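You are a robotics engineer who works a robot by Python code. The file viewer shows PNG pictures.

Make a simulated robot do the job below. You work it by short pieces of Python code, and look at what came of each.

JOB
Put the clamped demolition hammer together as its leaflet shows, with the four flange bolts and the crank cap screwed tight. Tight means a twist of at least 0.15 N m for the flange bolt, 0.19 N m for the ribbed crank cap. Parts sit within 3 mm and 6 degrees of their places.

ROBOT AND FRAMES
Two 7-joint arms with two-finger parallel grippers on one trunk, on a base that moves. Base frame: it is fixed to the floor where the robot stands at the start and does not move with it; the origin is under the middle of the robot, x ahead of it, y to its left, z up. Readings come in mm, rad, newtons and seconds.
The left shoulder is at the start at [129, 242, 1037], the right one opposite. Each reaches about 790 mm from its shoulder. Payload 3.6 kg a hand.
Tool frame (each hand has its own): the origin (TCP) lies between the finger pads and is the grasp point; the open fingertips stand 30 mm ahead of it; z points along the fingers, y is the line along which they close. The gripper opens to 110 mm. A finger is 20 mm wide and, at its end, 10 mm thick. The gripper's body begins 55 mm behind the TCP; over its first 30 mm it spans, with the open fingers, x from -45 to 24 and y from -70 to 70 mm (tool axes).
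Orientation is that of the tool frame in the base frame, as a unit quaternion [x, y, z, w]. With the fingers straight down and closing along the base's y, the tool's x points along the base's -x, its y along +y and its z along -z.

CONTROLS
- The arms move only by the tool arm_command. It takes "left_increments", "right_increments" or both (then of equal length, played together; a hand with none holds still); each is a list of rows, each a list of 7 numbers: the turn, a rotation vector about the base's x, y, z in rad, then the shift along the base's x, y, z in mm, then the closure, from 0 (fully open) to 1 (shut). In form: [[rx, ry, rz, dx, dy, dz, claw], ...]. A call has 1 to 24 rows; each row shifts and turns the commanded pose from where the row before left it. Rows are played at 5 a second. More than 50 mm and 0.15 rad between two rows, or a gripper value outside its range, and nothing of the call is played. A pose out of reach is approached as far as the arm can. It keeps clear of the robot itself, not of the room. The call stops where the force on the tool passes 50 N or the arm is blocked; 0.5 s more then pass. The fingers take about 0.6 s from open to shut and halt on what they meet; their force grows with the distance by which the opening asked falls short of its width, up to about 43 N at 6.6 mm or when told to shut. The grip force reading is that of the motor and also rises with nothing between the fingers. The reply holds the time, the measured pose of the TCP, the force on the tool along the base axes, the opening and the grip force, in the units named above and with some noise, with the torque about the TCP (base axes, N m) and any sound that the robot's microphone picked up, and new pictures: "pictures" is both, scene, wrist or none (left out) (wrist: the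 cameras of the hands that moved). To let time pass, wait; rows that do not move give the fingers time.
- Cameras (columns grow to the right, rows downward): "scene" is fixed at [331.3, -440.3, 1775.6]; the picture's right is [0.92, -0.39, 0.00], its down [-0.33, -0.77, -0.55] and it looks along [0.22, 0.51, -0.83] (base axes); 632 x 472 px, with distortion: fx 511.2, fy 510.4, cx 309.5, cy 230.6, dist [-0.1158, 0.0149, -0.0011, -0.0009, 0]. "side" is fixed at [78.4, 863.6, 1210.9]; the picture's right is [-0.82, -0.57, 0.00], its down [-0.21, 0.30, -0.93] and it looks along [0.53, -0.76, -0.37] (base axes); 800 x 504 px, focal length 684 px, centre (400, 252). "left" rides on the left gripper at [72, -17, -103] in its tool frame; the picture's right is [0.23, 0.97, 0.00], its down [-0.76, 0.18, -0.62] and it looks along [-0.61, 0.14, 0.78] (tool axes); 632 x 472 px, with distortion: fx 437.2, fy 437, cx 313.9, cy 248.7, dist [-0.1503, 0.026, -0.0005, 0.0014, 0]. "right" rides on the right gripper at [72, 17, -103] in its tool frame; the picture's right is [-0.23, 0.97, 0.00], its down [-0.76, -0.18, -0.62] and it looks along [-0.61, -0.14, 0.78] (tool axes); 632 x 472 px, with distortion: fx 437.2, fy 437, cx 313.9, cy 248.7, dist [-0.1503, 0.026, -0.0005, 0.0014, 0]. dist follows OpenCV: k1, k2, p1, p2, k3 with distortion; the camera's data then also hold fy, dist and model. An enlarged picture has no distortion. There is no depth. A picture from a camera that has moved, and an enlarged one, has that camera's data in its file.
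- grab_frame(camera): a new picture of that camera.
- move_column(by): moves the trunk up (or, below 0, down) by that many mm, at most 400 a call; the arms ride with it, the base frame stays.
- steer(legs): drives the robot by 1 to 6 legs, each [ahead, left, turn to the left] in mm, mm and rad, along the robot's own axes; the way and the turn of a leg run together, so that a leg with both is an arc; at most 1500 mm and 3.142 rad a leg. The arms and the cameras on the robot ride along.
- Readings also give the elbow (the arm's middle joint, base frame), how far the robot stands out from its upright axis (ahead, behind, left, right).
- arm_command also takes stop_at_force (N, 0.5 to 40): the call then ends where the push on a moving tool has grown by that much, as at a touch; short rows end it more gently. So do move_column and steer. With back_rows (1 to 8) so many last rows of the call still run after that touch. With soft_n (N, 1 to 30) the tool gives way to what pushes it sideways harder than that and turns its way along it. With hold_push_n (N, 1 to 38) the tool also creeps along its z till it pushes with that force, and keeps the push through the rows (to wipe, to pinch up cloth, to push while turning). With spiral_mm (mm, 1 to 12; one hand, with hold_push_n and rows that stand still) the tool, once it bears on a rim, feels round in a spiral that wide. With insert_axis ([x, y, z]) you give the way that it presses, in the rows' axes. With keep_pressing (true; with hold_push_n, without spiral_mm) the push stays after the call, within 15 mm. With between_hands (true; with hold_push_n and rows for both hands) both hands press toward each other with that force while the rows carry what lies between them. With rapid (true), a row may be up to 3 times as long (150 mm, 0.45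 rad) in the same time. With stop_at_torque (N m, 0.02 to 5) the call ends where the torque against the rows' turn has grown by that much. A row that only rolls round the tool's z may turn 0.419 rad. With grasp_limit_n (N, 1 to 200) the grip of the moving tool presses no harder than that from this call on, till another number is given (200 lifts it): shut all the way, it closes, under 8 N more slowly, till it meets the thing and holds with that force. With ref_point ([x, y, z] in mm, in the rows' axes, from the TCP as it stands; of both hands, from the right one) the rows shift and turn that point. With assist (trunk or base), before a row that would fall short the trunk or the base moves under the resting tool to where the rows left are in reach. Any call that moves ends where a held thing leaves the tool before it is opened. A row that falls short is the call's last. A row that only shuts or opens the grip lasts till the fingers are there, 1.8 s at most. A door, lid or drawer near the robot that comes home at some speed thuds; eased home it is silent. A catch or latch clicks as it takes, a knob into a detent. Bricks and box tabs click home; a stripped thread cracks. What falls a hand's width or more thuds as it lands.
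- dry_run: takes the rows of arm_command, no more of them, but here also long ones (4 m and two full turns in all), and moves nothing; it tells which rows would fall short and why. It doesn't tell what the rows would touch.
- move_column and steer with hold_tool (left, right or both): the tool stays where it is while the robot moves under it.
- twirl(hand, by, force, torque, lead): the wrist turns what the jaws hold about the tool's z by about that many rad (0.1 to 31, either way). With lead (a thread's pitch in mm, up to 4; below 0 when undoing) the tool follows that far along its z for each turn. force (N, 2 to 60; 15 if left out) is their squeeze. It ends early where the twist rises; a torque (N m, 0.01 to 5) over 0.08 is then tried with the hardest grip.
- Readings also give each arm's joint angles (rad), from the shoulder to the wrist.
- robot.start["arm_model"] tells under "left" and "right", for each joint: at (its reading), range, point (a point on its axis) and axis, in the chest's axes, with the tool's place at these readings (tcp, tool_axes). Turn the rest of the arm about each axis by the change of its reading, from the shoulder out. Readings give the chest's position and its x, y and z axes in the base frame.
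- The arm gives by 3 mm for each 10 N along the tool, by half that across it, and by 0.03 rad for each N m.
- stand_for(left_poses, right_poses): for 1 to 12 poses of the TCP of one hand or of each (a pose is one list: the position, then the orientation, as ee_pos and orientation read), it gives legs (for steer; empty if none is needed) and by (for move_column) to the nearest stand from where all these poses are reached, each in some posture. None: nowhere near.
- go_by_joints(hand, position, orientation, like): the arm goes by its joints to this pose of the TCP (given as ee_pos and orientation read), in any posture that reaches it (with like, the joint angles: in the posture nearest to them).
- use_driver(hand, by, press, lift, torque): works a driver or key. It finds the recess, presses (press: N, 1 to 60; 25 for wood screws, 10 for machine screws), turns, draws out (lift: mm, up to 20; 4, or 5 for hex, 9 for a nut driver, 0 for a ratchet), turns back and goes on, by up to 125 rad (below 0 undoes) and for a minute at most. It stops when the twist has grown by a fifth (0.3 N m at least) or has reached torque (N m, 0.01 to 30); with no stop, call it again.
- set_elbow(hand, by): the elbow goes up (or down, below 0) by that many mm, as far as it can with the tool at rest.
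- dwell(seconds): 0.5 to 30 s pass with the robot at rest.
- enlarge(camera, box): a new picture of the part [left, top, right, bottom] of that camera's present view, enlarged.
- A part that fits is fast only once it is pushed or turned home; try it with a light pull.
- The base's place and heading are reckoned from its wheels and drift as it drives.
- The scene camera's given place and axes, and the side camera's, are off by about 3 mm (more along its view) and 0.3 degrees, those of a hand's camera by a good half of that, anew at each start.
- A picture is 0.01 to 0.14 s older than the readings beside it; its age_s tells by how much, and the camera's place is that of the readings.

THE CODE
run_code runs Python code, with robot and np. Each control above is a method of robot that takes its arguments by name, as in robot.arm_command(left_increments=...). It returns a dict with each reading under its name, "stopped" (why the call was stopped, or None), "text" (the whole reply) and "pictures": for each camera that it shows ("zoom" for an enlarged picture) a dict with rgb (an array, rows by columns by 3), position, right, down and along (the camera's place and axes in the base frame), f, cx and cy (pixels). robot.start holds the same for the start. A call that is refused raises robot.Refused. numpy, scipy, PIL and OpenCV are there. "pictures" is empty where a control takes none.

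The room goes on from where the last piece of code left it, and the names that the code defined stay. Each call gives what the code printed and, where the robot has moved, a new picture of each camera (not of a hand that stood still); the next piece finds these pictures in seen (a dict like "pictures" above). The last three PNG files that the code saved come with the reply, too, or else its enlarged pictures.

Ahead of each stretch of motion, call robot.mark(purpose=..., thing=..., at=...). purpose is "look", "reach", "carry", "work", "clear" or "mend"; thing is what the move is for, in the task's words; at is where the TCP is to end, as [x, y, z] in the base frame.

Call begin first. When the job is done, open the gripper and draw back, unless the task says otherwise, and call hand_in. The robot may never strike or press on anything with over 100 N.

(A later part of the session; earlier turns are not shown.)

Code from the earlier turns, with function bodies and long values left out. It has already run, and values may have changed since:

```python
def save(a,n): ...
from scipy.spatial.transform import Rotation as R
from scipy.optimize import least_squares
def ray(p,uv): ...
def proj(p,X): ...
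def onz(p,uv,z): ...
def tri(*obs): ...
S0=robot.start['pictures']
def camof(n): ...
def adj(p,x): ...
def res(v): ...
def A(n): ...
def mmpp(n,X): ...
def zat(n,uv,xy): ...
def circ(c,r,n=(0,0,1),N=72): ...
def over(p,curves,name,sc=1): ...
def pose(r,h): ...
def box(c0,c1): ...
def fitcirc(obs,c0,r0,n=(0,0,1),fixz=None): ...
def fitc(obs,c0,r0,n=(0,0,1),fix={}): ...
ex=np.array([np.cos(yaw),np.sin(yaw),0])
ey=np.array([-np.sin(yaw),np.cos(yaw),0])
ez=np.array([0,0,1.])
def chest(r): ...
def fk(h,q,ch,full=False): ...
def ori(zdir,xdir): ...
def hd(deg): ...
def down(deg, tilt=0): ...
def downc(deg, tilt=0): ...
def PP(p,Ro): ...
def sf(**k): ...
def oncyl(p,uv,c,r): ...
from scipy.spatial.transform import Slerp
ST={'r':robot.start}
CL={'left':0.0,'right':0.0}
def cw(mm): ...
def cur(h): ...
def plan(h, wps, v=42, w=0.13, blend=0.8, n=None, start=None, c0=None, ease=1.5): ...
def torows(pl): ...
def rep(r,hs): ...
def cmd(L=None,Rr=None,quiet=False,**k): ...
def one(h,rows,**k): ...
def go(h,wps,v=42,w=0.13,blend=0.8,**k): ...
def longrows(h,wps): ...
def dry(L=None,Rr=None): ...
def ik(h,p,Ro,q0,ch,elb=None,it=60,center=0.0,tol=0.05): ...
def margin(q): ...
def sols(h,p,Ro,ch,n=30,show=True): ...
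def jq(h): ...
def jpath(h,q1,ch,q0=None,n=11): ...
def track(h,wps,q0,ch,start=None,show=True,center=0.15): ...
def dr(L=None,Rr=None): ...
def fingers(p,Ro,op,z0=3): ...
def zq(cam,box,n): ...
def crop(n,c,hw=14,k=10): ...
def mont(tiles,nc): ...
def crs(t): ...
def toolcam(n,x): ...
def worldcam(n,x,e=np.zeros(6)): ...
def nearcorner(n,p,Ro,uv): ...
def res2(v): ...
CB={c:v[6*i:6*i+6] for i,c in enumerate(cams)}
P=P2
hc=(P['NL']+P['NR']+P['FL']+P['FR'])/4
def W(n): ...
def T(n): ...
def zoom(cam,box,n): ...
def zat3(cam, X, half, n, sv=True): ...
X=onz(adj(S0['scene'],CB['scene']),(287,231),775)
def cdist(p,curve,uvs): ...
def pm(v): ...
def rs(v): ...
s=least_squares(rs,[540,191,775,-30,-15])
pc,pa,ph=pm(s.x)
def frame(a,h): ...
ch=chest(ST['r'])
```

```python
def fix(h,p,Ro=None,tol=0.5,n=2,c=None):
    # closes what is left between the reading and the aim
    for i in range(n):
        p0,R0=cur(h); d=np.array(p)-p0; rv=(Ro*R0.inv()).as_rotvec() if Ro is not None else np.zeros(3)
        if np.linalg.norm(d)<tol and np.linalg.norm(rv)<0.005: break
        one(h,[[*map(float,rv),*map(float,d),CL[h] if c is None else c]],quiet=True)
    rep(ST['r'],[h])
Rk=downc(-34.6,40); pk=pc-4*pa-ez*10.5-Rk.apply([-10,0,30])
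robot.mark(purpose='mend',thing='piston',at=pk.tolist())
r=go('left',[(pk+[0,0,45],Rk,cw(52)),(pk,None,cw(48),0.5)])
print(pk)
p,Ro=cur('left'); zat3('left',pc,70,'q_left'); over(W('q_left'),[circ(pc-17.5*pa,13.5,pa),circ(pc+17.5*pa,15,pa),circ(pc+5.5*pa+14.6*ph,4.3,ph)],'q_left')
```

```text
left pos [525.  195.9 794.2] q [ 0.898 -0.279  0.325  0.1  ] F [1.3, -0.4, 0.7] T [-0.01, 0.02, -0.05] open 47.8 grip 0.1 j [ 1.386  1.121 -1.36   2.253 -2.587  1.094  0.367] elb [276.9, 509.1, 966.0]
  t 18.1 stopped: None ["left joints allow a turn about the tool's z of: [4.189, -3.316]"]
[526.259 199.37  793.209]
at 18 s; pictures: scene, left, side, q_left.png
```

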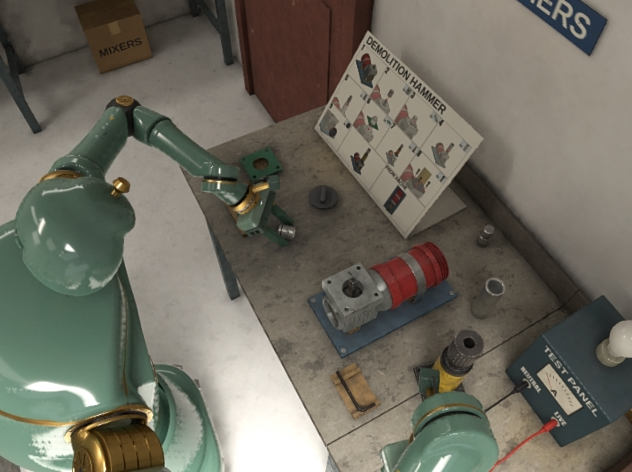

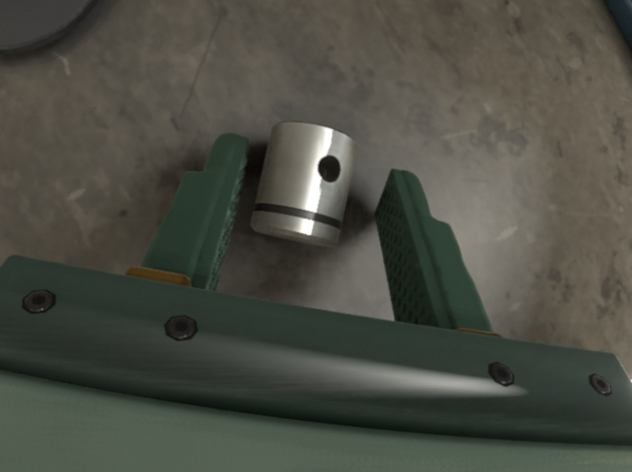

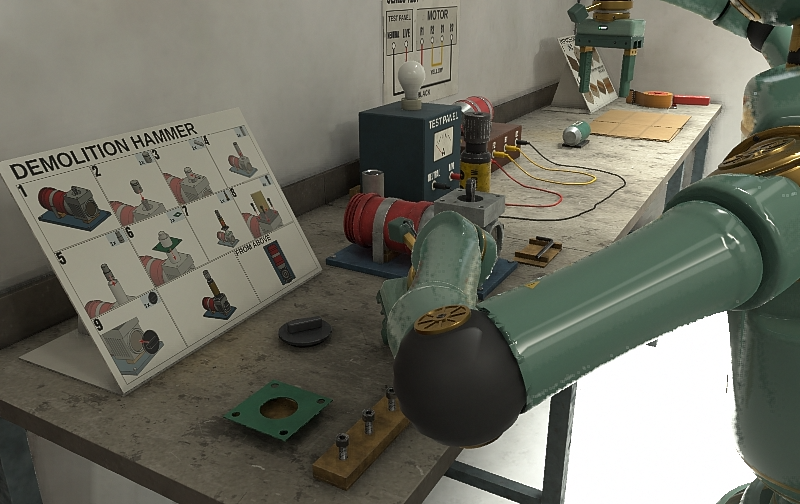

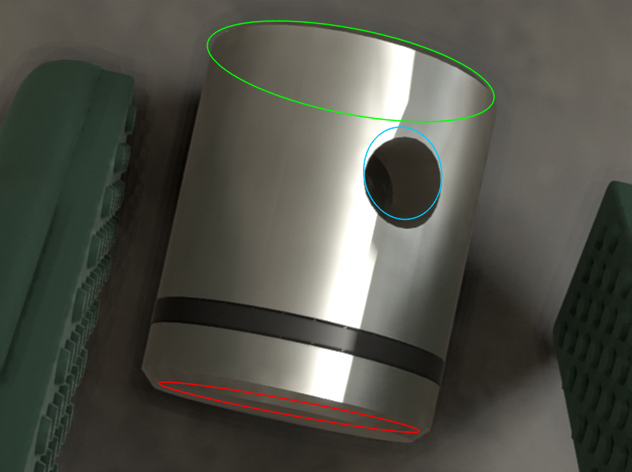

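```python
p,Ro=cur('left'); d=pk-p+np.array([0,0,-0.3])
r=cmd(L=[[0,0,0,*map(float,d),cw(42)],[0]*6+[cw(38)],[0]*6+[1.0]])
zat3('left',pc,70,'q1_left')
r=go('left',[(cur('left')[0]+[0,0,28],None,None)],v=14)
p,Ro=cur('left'); zq('left',[0,0,632,472],'full_left')
zat3('left',pc+[0,0,28],70,'q2_left')
```

```text
left pos [528.1 201.4 792.8] q [ 0.897 -0.278  0.328  0.1  ] F [0.6, -0.1, 1.0] T [0.01, 0.05, 0.02] open 29.1 grip 42.7 j [ 1.375  1.133 -1.356  2.248 -2.581  1.07   0.363] elb [268.8, 511.6, 964.8]
  t 19.2 stopped: None ["left joints allow a turn about the tool's z of: [4.189, -3.316]"]
left pos [527.2 199.8 821.3] q [ 0.897 -0.278  0.328  0.1  ] F [-0.3, 0.2, -0.6] T [-0.01, -0.02, -0.02] open 29.1 grip 43.1 j [ 1.433  1.147 -1.321  2.278 -2.515  1.133  0.325] elb [272.2, 514.2, 972.2]
  t 20.3 stopped: None ["left joints allow a turn about the tool's z of: [4.014, -3.316]"]
at 20 s; pictures: scene, left, side, q1_left.png, q2_left.png
```

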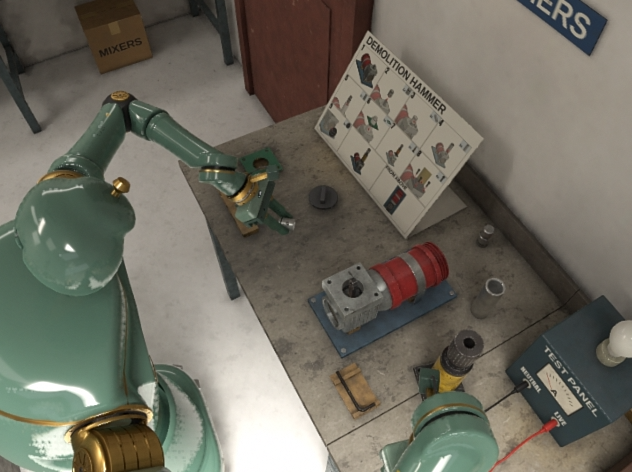

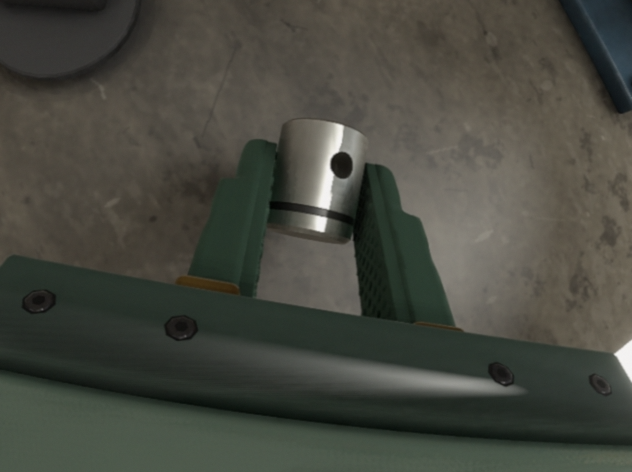

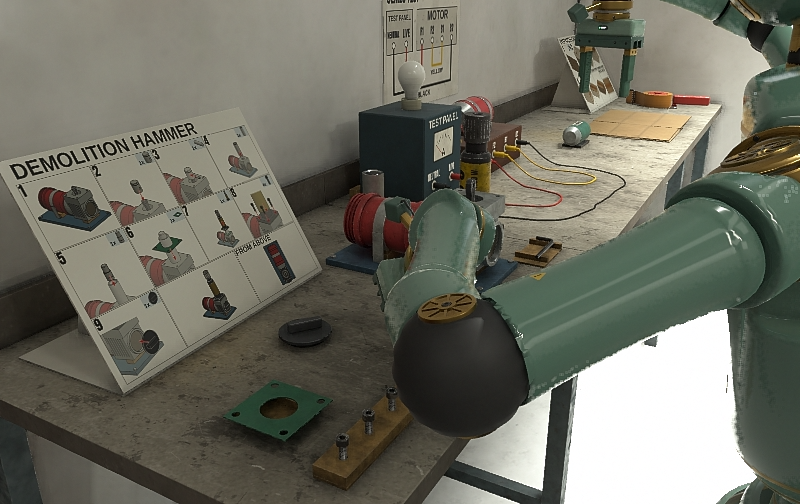

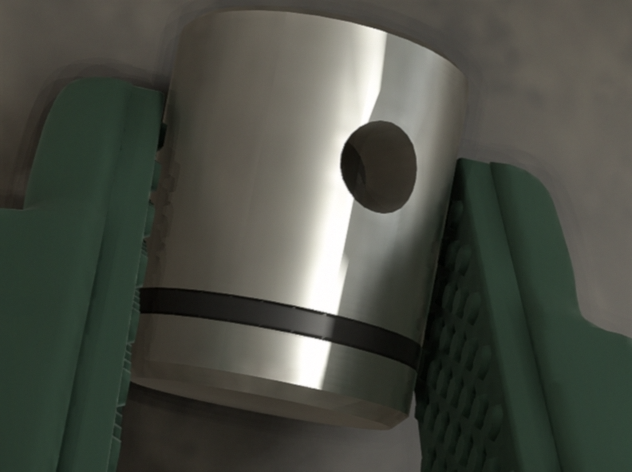

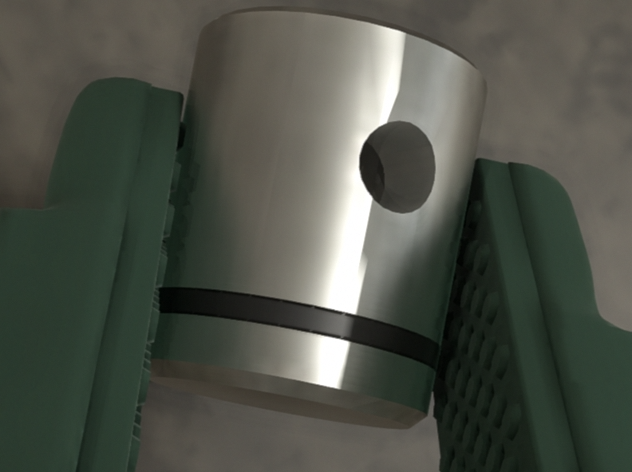

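```python
def pm2(v):
    c=v[:3]; a=np.array([np.sin(np.radians(v[3])),0,np.cos(np.radians(v[3]))]); u=np.array([a[2],0,-a[0]]); hdir=np.cos(np.radians(v[4]))*u+np.sin(np.radians(v[4]))*np.array([0,1,0]); return c,a,hdir
def holecurve(c,a,hdir,s,r=4.3,Rr=15):
    t=np.linspace(0,2*np.pi,181); b=np.cross(a,hdir); return c+np.outer(s+r*np.cos(t),a)+np.outer(r*np.sin(t),b)+np.outer(np.sqrt(Rr*Rr-(r*np.sin(t))**2),hdir)
def rs(v):
    c,a,hdir=pm2(v); cam=T('q2_left')
    r=cdist(cam,circ(c+17.5*a,14.5,a,361),[(222,15),(290,6),(370,17),(440,44),(475,65)])
    r+=cdist(cam,circ(c-17.5*a,13.5,a,361),[(215,400),(300,420),(385,429)])
    r+=cdist(cam,circ(c+v[6]*a,15.1,a,361),[(165,288),(230,289),(300,299),(380,319),(435,344)])
    r+=cdist(cam,holecurve(c,a,hdir,v[5],v[7]),[(360,165),(435,168),(400,121),(400,213),(372,135),(425,198)])
    r+=[c[1]*10,(v[3]-50)*1.0,(v[5]-5.5)*2,(v[7]-4.3)*5]
    return np.array(r)
p,Ro=cur('left'); c0=Rk.inv().apply(pc-pk)
s=least_squares(rs,np.r_[c0,50,20,5.5,-10.5,4.3]); print(c0,s.x,s.fun.round(1))
pic,pia,pih=pm2(s.x); pis_s=s.x[5]
over(T('q2_left'),[circ(pic-17.5*pia,13.5,pia),circ(pic+17.5*pia,14.5,pia),holecurve(pic,pia,pih,s.x[5],s.x[7])],'o1')
Rpl=frame(-ez,-ex)*frame(pia,pih).inv()
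ppl=np.array([hc[0],hc[1],916.5+pis_s])-Rpl.apply(pic); print(ppl,Rpl.apply([0,0,1]))
w=[(p+[8,-25,50],Slerp([0,1],R.concatenate([Ro,Rpl]))(0.12),None),(ppl+[0,25,50],Rpl,None),(ppl+[0,0,42],None,None,0.6),(ppl+[0,0,30],None,None,0.4)]
print(dr(L=w), len(torows(plan('left',w))))
```

```text
[-0.187 -0.003 24.528] [ 1.308 -0.216 22.234 48.062 21.461  4.602 -9.613  4.124] [-0.4 -1.  -0.6  1.8 -1.5  1.6 -1.8 -0.9 -0.9 -1.5 -1.3  0.5  3.7 -0.1 -0.4 -0.9 -1.3  1.3  1.9 -2.2 -1.9 -1.8 -0.9]
[568.054 -63.429 936.934] [ 0.665  0.332 -0.668]
every row is in reach 22
at 20 s; pictures: scene, side, o1.png
```

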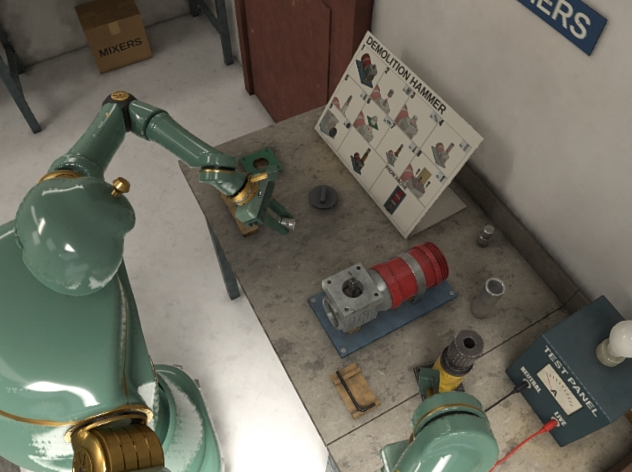

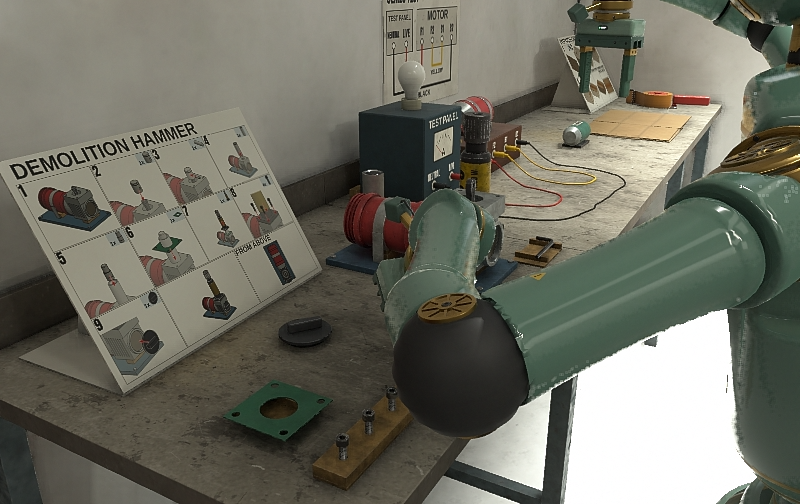

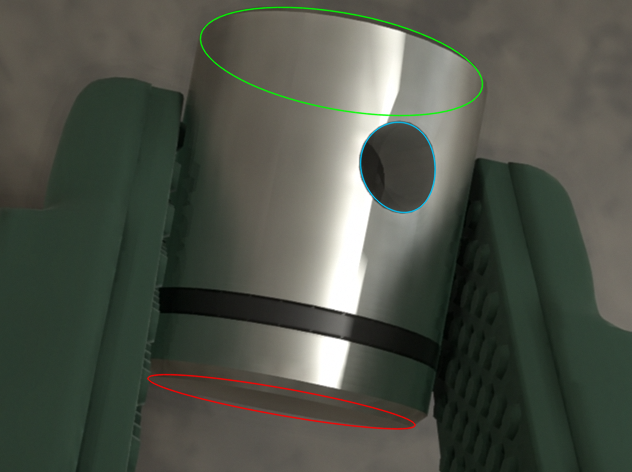

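```python
pic,pia,pih=pm2([0.9,-0.1,23,49.7,21.4])
Rpl=frame(-ez,-ex)*frame(pia,pih).inv()
ppl=np.array([hc[0],hc[1],916.5+4.8])-Rpl.apply(pic)
robot.mark(purpose='carry',thing='piston',at=ppl.tolist())
w=[(p+[8,-25,50],Slerp([0,1],R.concatenate([Ro,Rpl]))(0.12),None),(ppl+[0,25,55],Rpl,None),(ppl+[0,0,44],None,None,0.6),(ppl+[0,0,31],None,None,0.4)]
r=go('left',w); print(ppl+[0,0,31])
X=np.array([hc[0],hc[1],932])
zat3('left',X,110,'q_left'); zat3('side',X,35,'q_side'); zat3('scene',X,35,'q_scene')
```

```text
left pos [567.9 -62.7 968.1] q [-0.207  0.885  0.095  0.406] F [-0.1, 0.5, -0.8] T [-0.05, 0.0, 0.02] open 29.1 grip 43.2 j [ 2.475 -0.25  -1.986  1.475 -2.269  1.859 -1.632] elb [381.7, 137.7, 1193.8]
  t 25.2 stopped: None ["left joints allow a turn about the tool's z of: [1.396, -4.887]"]
[566.939 -64.095 967.863]
at 25 s; pictures: scene, left, side, q_left.png, q_side.png, q_scene.png
```

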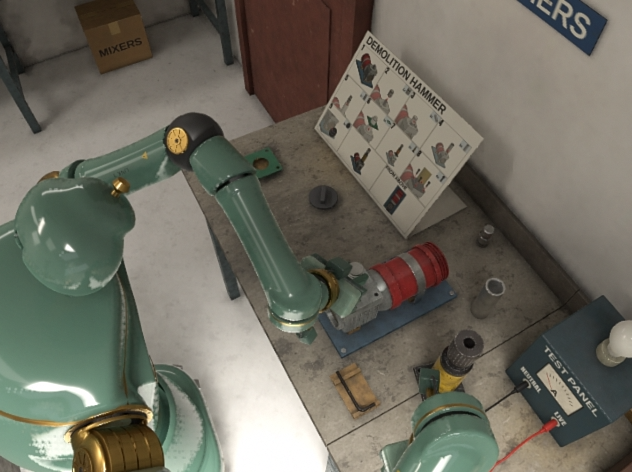

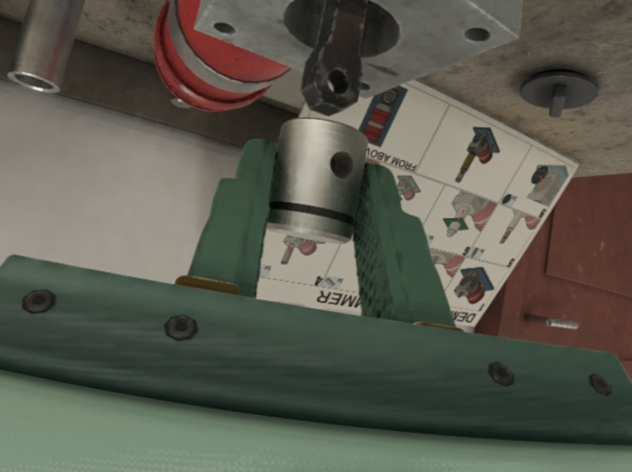

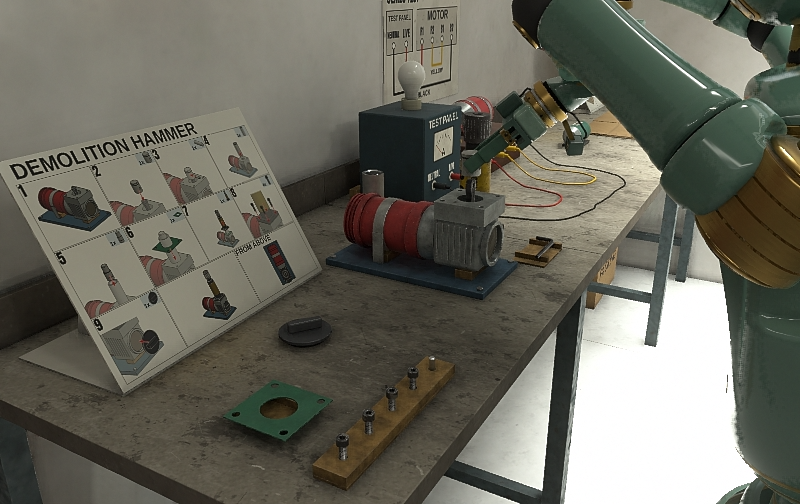

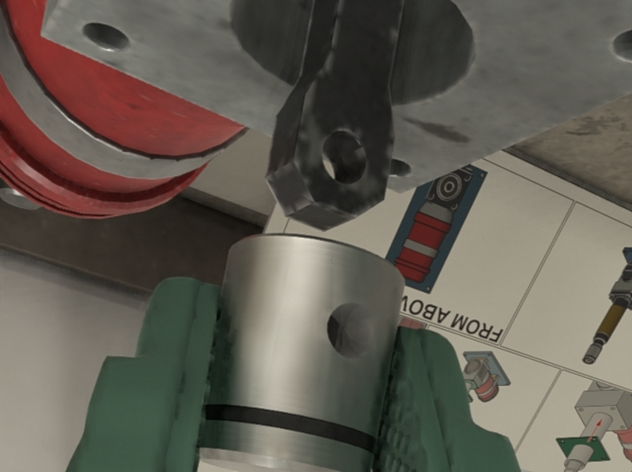

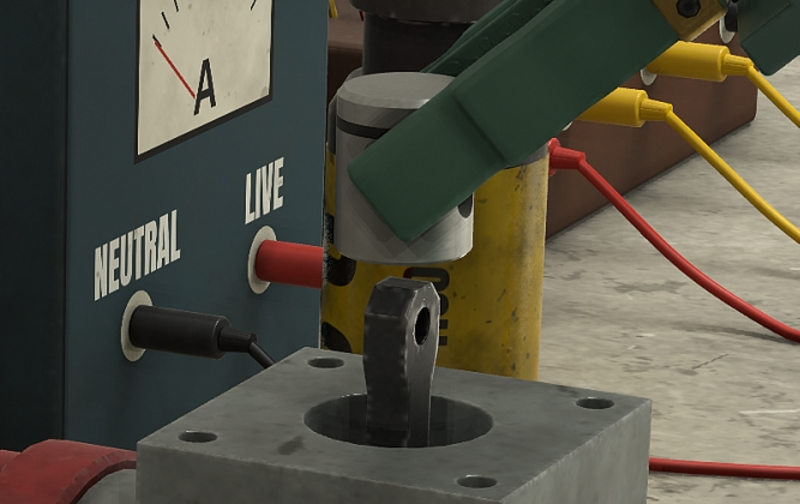

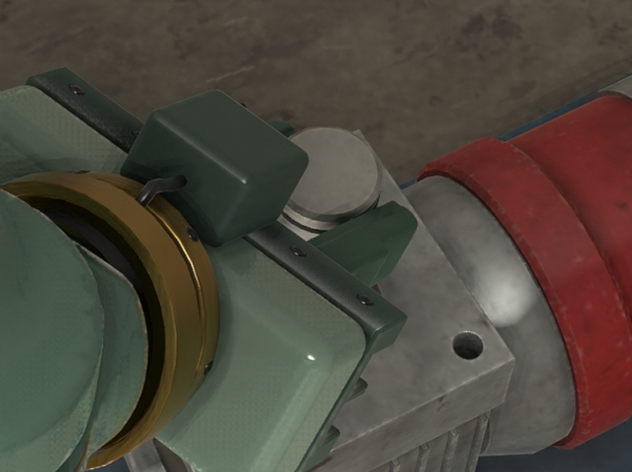

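```python
p,Ro=cur('left'); c=p+Ro.apply(pic); a=Ro.apply(pia); hh=Ro.apply(pih); print('by hand',c,a,hh)
def rs(v):
    c=v[:3]; a=np.array([v[3],v[4],-1]); a/=np.linalg.norm(a)
    r=cdist(W('q_side'),circ(c+17.5*a,14.6,a,361),[(345,255),(375,262),(405,264),(440,262),(465,256)])
    r+=cdist(W('q_side'),circ(c-17.5*a,13.6,a,361),[(344,86),(370,74),(405,71),(440,75),(380,98),(415,98)])
    r+=cdist(W('q_scene'),circ(c-17.5*a,13.6,a,361),[(330,127),(365,143),(377,172),(364,202),(330,215),(298,207)])
    for u,vv in[(336,130),(335,235),(473,235),(473,210)]:
        o,d=ray(W('q_side'),(u,vv)); n=np.cross(d,a); n/=np.linalg.norm(n); r.append((abs((c-o)@n)-15.15)/0.22)
    return np.array(r)
s=least_squares(rs,np.r_[c,0,0]); print(s.x,s.fun.round(1),s.x[:3]-hc)
print('eye by hand cam',onz(W('q_left'),(343,156),916.5),P['eye'],'hole FR',onz(W('q_left'),(105,37),894.5),P['FR'])
print('eye px',proj(W('q_left'),P['eye']),'FR px',proj(W('q_left'),P['FR']),proj(W('q_side'),P['eye']))
for n in('q_left','q_side'):
    over(W(n),[circ([hc[0],hc[1],c[2]-17.5],15),circ([hc[0],hc[1],c[2]+17.5],13.5),circ(P['eye'],4.2,ex),holecurve(np.array([hc[0],hc[1],c[2]]),-ez,-ex,4.8)],'o_'+n)
```

```text
by hand [583.043 -55.316 952.416] [-0.006 -0.003 -1.   ] [-0.996 -0.086  0.007]
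[582.155 -55.489 951.869  -0.008   0.002] [-1.6 -1.5 -1.5 -1.6 -2.4 -0.3 -1.2 -2.  -0.4  1.2  3.1 -0.1 -1.  -0.2 -0.  -0.  -0.8  0.  -1.7 -0.4 -1.3] [-0.009  1.134 57.318]
eye by hand cam [579.439 -56.362 916.5  ] [577.34  -57.02  916.523] hole FR [620.15  -86.088 894.5  ] [617.948 -86.54  894.47 ]
eye px [347.73  151.091] FR px [107.399  31.123] [422.145 326.364]
at 25 s; pictures: o_q_left.png, o_q_side.png
```

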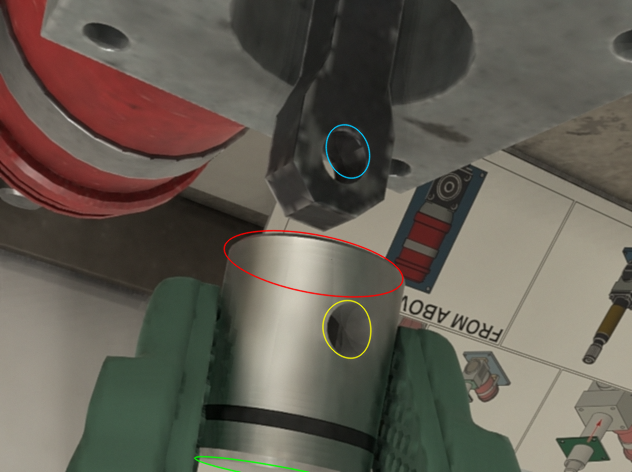

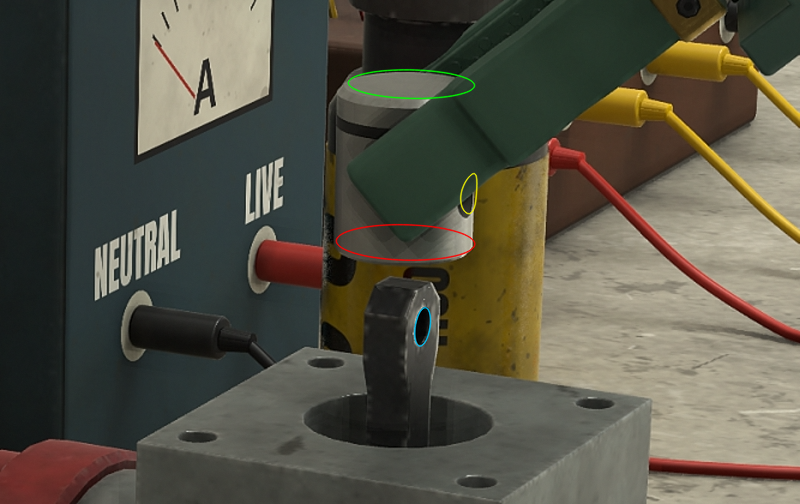

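```python
def line(d,n,c): 
    d=np.array(d,float)/n; return [[0,0,0,*map(float,d),c] for _ in range(n)]
r=cmd(L=line([-0.2,-0.9,-4],1,1.0)+line([0,0,-30],10,1.0),stop_at_force=8)
X=np.array([hc[0],hc[1],915])
zat3('left',X,100,'q_left'); zat3('side',X,30,'q_side')
```

```text
left pos [566.6 -64.1 938.1] q [-0.208  0.883  0.095  0.409] F [1.9, 0.2, 3.2] T [0.01, -0.09, 0.0] open 29.1 grip 42.9 j [ 2.426 -0.269 -2.014  1.487 -2.307  1.847 -1.571] elb [387.9, 134.9, 1175.6]
  t 28.1 stopped: stopped in row 11 (left hand): the force on the tool changed by as much as was asked; the commanded pose now lies on the row's line, as far along as the tool got ["left joints allow a turn about the tool's z of: [1.571, -4.887]", "stopped in row 11 (left hand): the force on the tool changed by as much as was asked; the commanded pose now lies on the row's line, as far along as the tool got"]
at 28 s; pictures: scene, left, side, q_left.png, q_side.png
```

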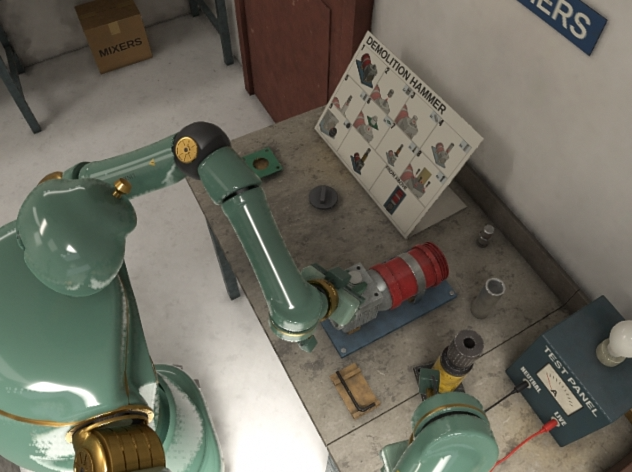

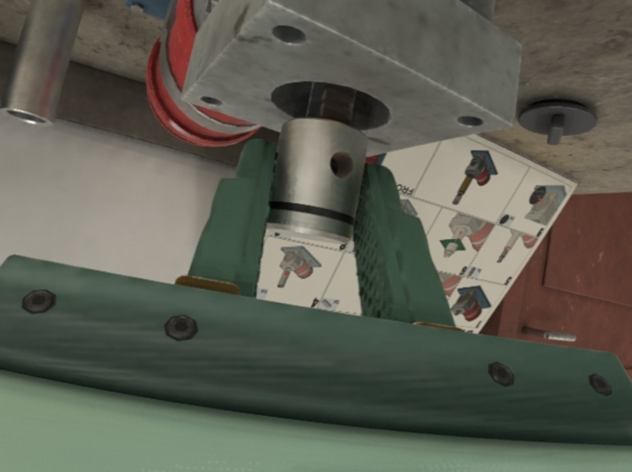

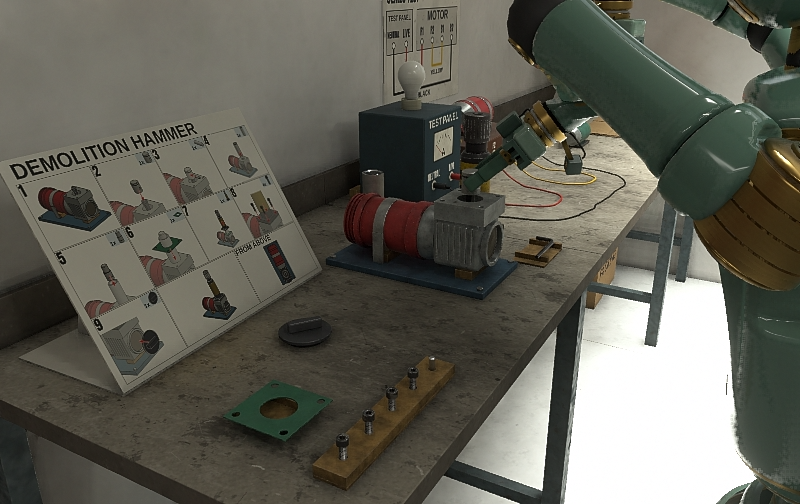

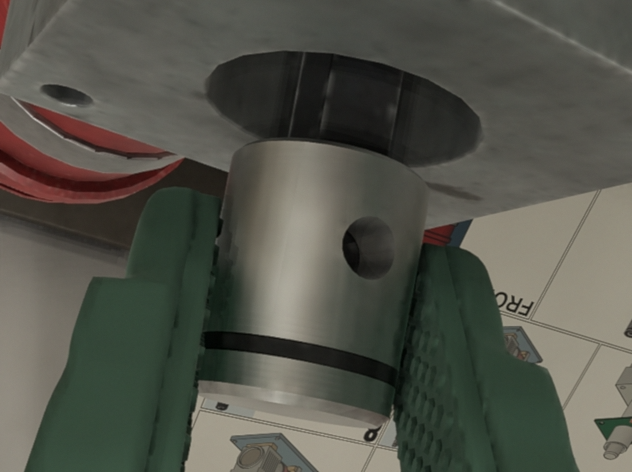

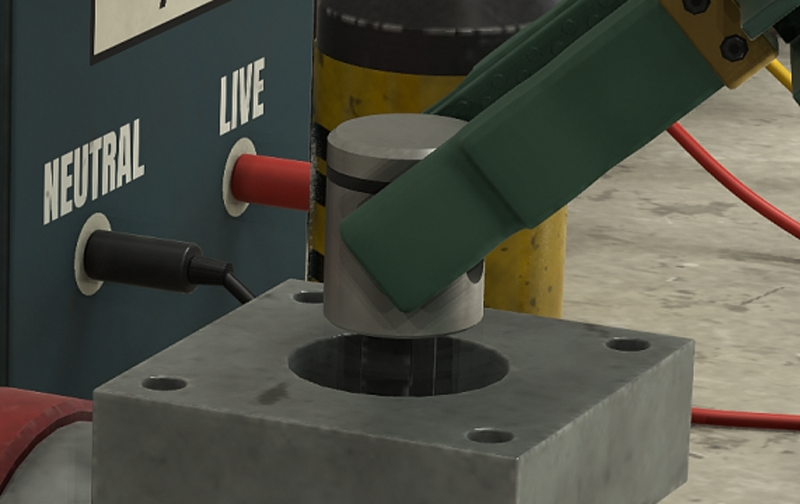

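```python
print('hole vs eye',proj(W('q_left'),hc*[1,1,0]+[0,0,916.5]-14.5*ex))
p,Ro=cur('left')
Rpin=downc(-65,45); pin_xy=P['pin_top'].copy()
ppin=np.array([pin_xy[0],pin_xy[1],780.5])-Rpin.apply([-10,0,30])
zt=Ro.apply([0,0,1])
w=[(p-zt*25+[0,0,20],None,None),(p+[-40,70,30],Slerp([0,1],R.concatenate([Ro,Rpin]))(0.2),None),(ppin+[0,0,50],Rpin,cw(26)),(ppin+[0,0,22],None,None,0.5)]
print(dr(L=w)); o=track('left',w,jq('left'),chest(ST['r']))
Rins=down(5.1,45); pins=np.array([hc[0],hc[1],916.5])-15*ex-Rins.apply([-10,0,30])
print(dr(L=w+[(ppin,None),(ppin+[0,0,60],None),(pins-40*ex+[0,0,10],Rins),(pins,None)]),ppin,pins)
```

```text
hole vs eye [369.089 242.089]
every row is in reach
n 22 err 0.0 margin 0.14 maxstep 0.15 end [ 1.425  1.527 -1.36   2.259 -1.522  0.805 -0.834] elb [ 170.  552. 1021.]
every row is in reach [454.126 260.118 808.784] [539.051 -60.465 930.642]
at 28 s; pictures: scene, side
```

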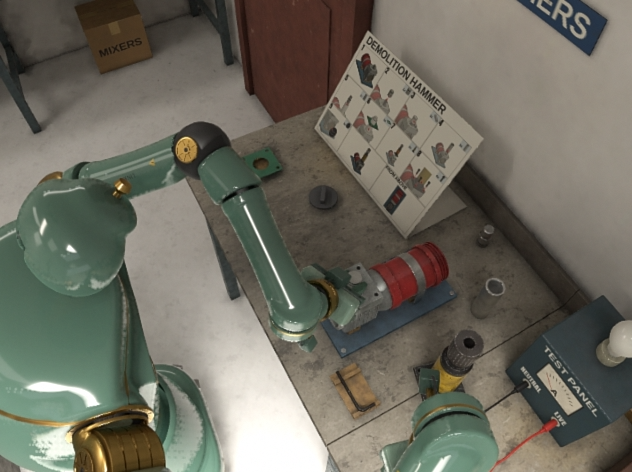

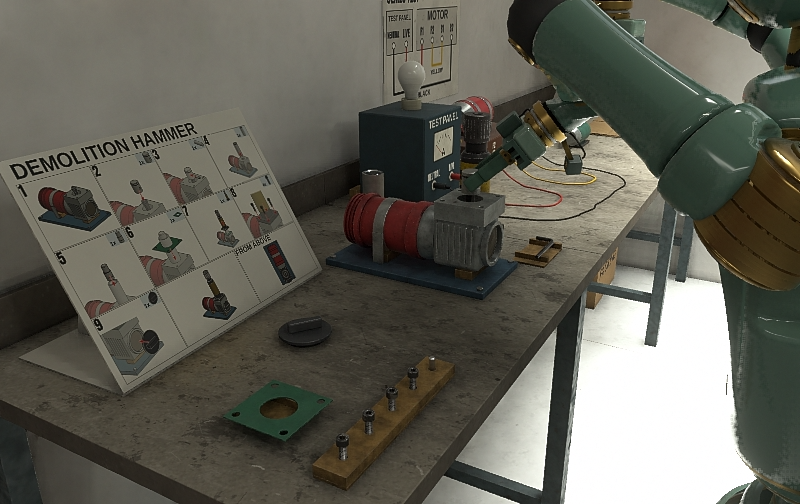

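```python
robot.mark(purpose='clear',thing='piston',at=(p-zt*25+[0,0,20]).tolist())
r=cmd(L=[[0]*6+[cw(44)]],quiet=True)
robot.mark(purpose='reach',thing='piston pin',at=ppin.tolist())
r=go('left',w); print(ppin+[0,0,22])
zat3('left',P['pin_top'],60,'q_left'); zat3('scene',np.array([hc[0],hc[1],915]),25,'q_scene'); zat3('scene',P['pin_top'],25,'q2_scene')
```

```text
left pos [453.5 261.9 831.6] q [ 0.78  -0.497  0.321  0.204] F [-0.5, 0.5, 0.0] T [-0.01, -0.01, -0.01] open 26.1 grip 0.1 j [ 1.515  1.531 -1.457  2.251 -1.511  0.806 -0.848] elb [167.2, 551.6, 1025.8]
  t 33.5 stopped: None ["left joints allow a turn about the tool's z of: [2.094, -3.84]"]
[454.126 260.118 830.784]
at 34 s; pictures: scene, left, side, q_left.png, q_scene.png, q2_scene.png
```

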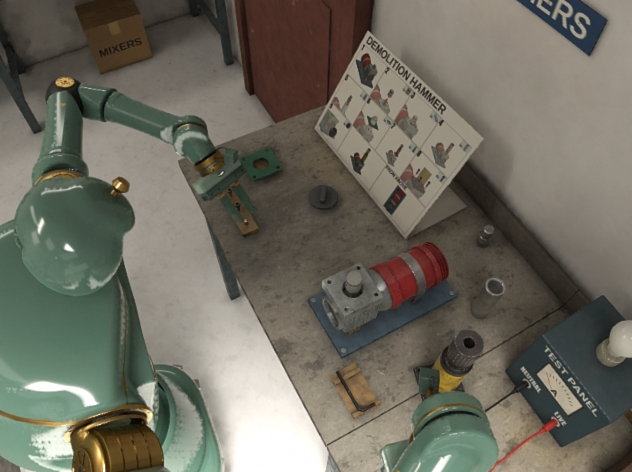

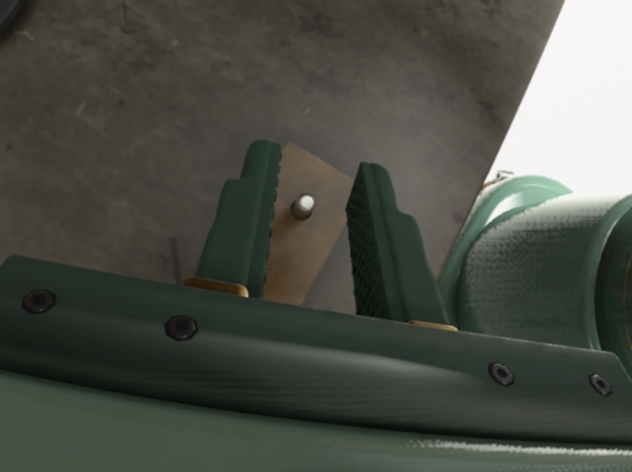

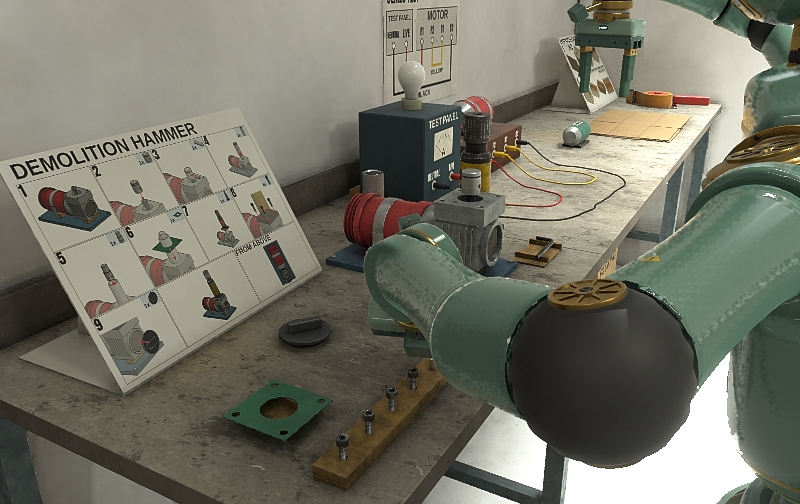

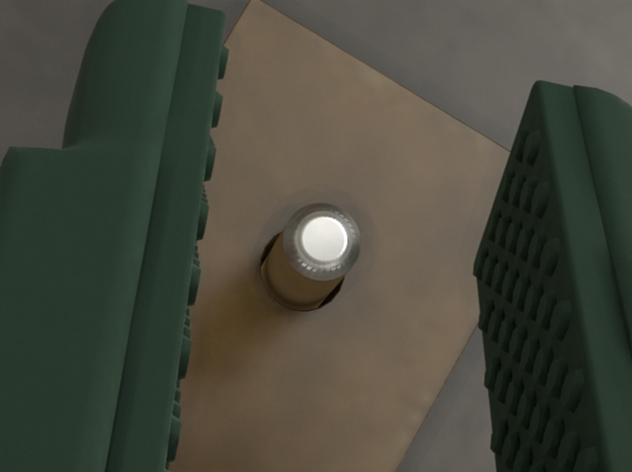

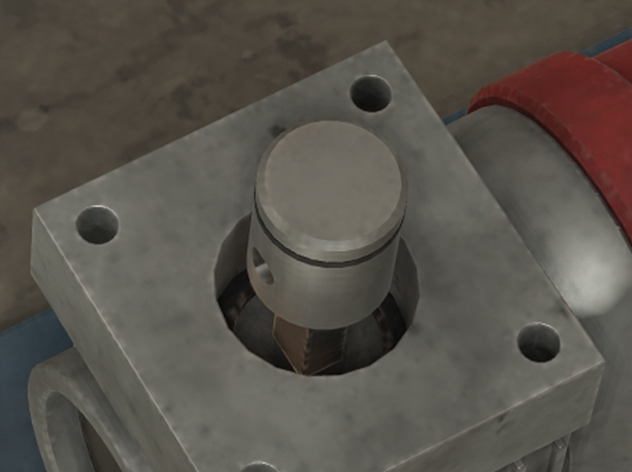

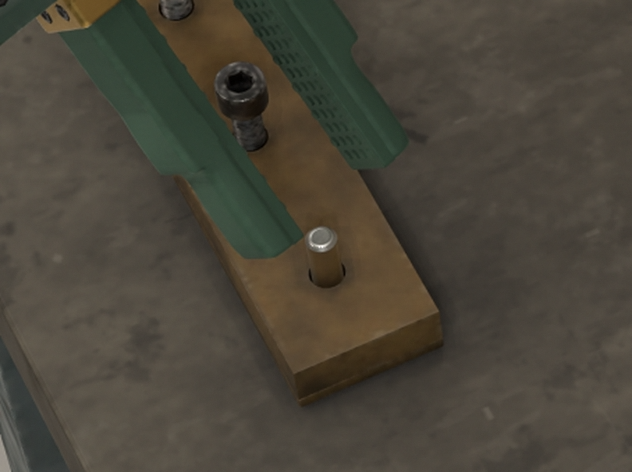

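```python
pt_=onz(W('q_left'),(323,239),790.9); pb_=onz(W('q_left'),(303,269),775); print(pt_,pb_,P['pin_top'],tri((W('q_left'),(323,239)),(W('q2_scene'),(321,238))))
p,Ro=cur('left'); over(W('q2_scene'),fingers(p,Ro,26),'o1')
zat3('side',np.array([hc[0],hc[1],915]),25,'q_side')
f=fitc([(W('q_scene'),[(264,180),(330,122),(399,180),(330,240),(283,138),(381,140),(378,222),(283,222)])],[hc[0],hc[1],939.3],13.5,fix={2:939.3}); print(f)
print([oncyl(W('q_scene'),uv,f[0],15.1) for uv in[(263,266)]])
over(W('q_side'),[circ([hc[0],hc[1],939.3],13.5),circ([hc[0],hc[1],904.3],14.6),holecurve(np.array([hc[0],hc[1],916.5]),-ez,-ex,0,4.1)],'o2')
```

```text
[459.778 247.005 790.9  ] [459.644 247.038 775.   ] [460.102 247.301 790.884] (array([459.74 , 247.048, 791.048]), array([0.039, 0.039]))
(array([581.904, -57.031, 939.3  ,  13.274]), np.float64(1.2960930471135765))
[(array([567.058, -59.786, 918.833]), np.float64(-169.48779166107073))]
at 34 s; pictures: o1.png, q_side.png, o2.png
```

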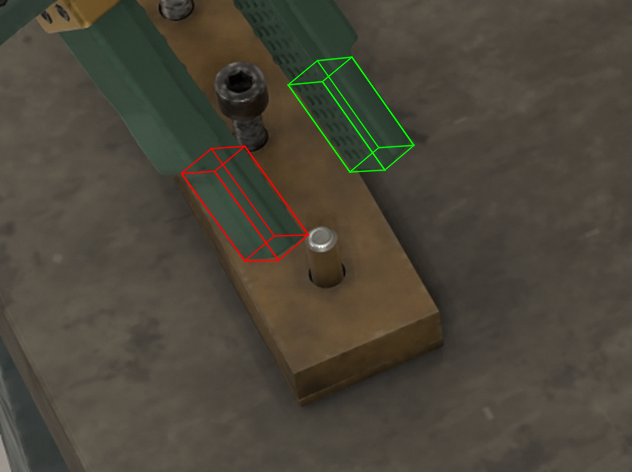

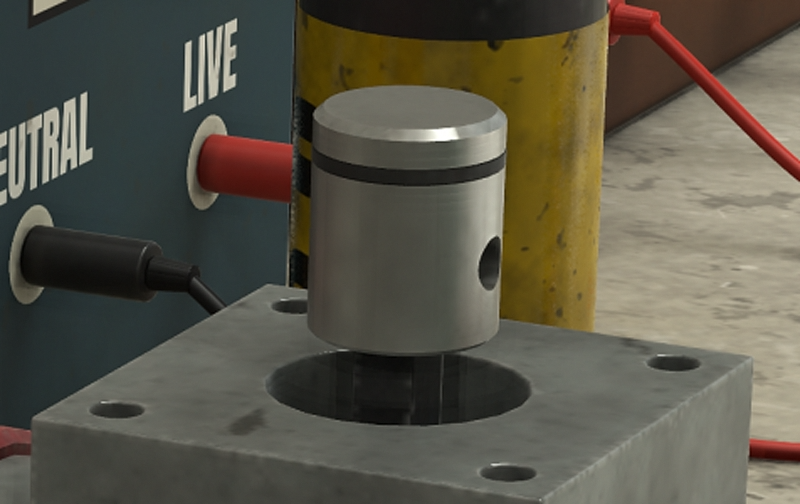

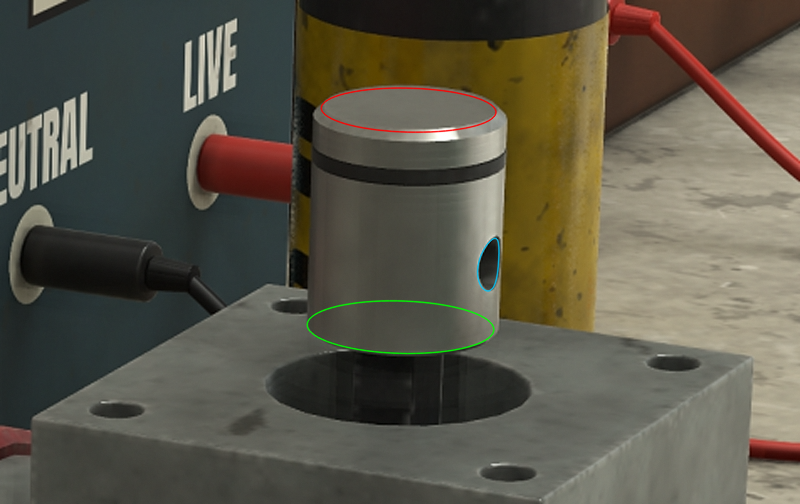

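```python
ppin=np.array([459.7,247.0,780.3])-Rpin.apply([-10,0,30])
r=go('left',[(ppin,Rpin,cw(18))],v=12)
fix('left',ppin,Rpin,tol=0.7,n=1)
r=cmd(L=[[0]*6+[1.0]])
zat3('left',P['pin_top'],50,'q_left'); zat3('scene',P['pin_top'],25,'q2_scene')
```

```text
left pos [454.4 259.5 807.9] q [ 0.778 -0.496  0.324  0.207] F [-0.6, -0.1, 0.3] T [0.01, -0.01, 0.0] open 18.0 grip 0.2 j [ 1.463  1.504 -1.489  2.231 -1.52   0.724 -0.853] elb [175.7, 552.0, 1019.7]
  t 34.8 stopped: None ["left joints allow a turn about the tool's z of: [2.094, -3.84]"]
left pos [454.  258.7 809. ] q [ 0.778 -0.496  0.324  0.207] F [-0.2, -0.1, 0.5] T [-0.02, 0.02, 0.0] open 18.0 grip 0.1 j [ 1.464  1.506 -1.487  2.232 -1.518  0.728 -0.855] elb [175.7, 552.0, 1019.7]
  t 35.3 stopped: None ["left joints allow a turn about the tool's z of: [2.094, -3.84]"]
left pos [454.1 258.4 809.4] q [ 0.779 -0.496  0.322  0.208] F [0.3, -0.5, -0.3] T [-0.02, 0.03, -0.02] open 6.4 grip 43.0 j [ 1.466  1.504 -1.485  2.231 -1.524  0.737 -0.848] elb [175.7, 552.0, 1019.7]
  t 35.9 stopped: None ["left joints allow a turn about the tool's z of: [2.094, -3.84]"]
at 36 s; pictures: scene, left, side, q_left.png, q2_scene.png
```

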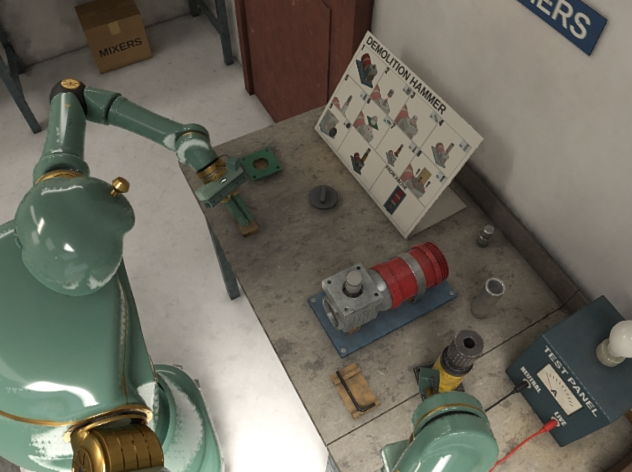

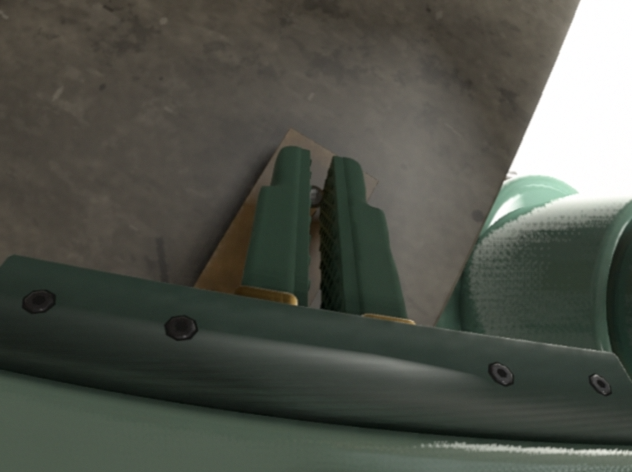

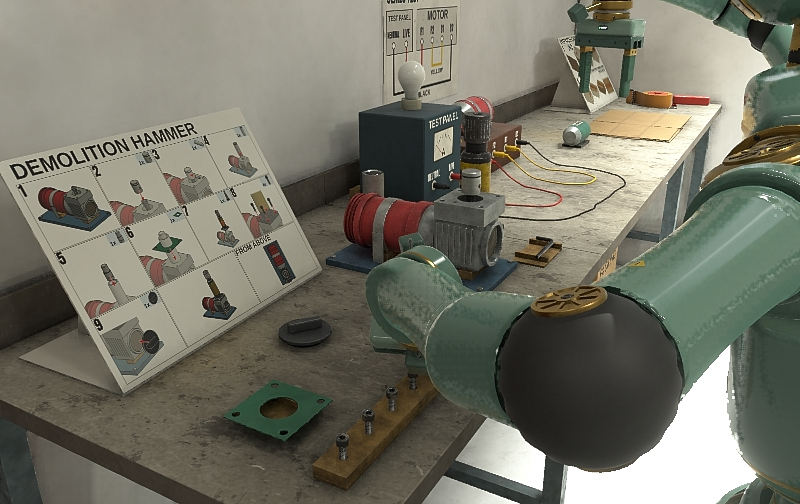

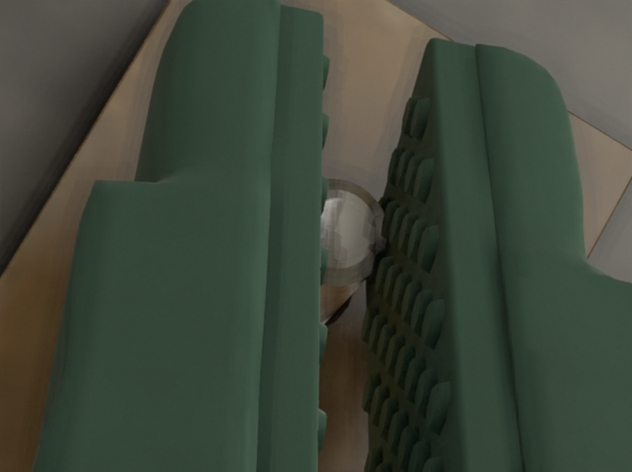

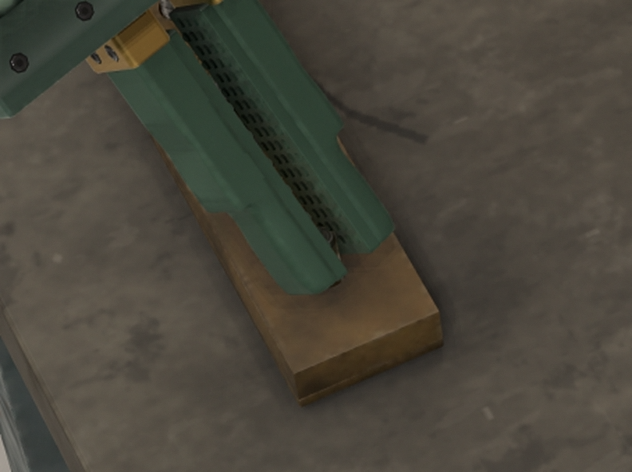

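```python
p,Ro=cur('left')
pin_top_t=Ro.inv().apply(np.array([459.7,247.0,790.9])-p); pin_top_t[1]=0; pin_d=Ro.inv().apply(-ez); pin_tip_t=pin_top_t+27*pin_d; print(pin_top_t,pin_d,pin_tip_t)
Rins=frame(ex,ey)*frame(pin_d,[0,1,0]).inv(); print(Rins.apply([0,0,1]),Rins.apply([1,0,0]))
hole=np.array([hc[0],hc[1],916.5])-15*ex
pre=hole-8*ex-Rins.apply(pin_tip_t)
robot.mark(purpose='carry',thing='piston pin',at=(pre+23*ex).tolist())
w=[(p+[0,0,22],None,None,0.35),(p+[0,-5,70],None,None),(pre-30*ex+[0,15,15],Rins,None),(pre-12*ex,None,None,0.6),(pre,None,None,0.3)]
print(dr(L=w),len(torows(plan('left',w))))
r=go('left',w); print(pre)
X=hole-10*ex
zat3('left',X,90,'q_left'); zat3('side',X,25,'q_side'); zat3('scene',X,25,'q_scene')
```

```text
[-4.134  0.    22.053] [-0.708 -0.005  0.706] [-23.254  -0.125  41.117]
[ 0.703  0.066 -0.708] [-0.705 -0.066 -0.706]
every row is in reach 24
left pos [512.4 -62.7 930.2] q [-0.044  0.923  0.016  0.381] F [-0.4, 0.4, -1.3] T [0.01, 0.02, 0.0] open 6.4 grip 43.1 j [ 2.407 -0.08  -1.897  1.871 -2.407  1.709 -1.571] elb [402.5, 186.3, 1179.7]
  t 41.1 stopped: None ["left joints allow a turn about the tool's z of: [1.745, -4.887]"]
[513.942 -62.773 929.198]
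at 41 s; pictures: scene, left, side, q_left.png, q_side.png, q_scene.png
```

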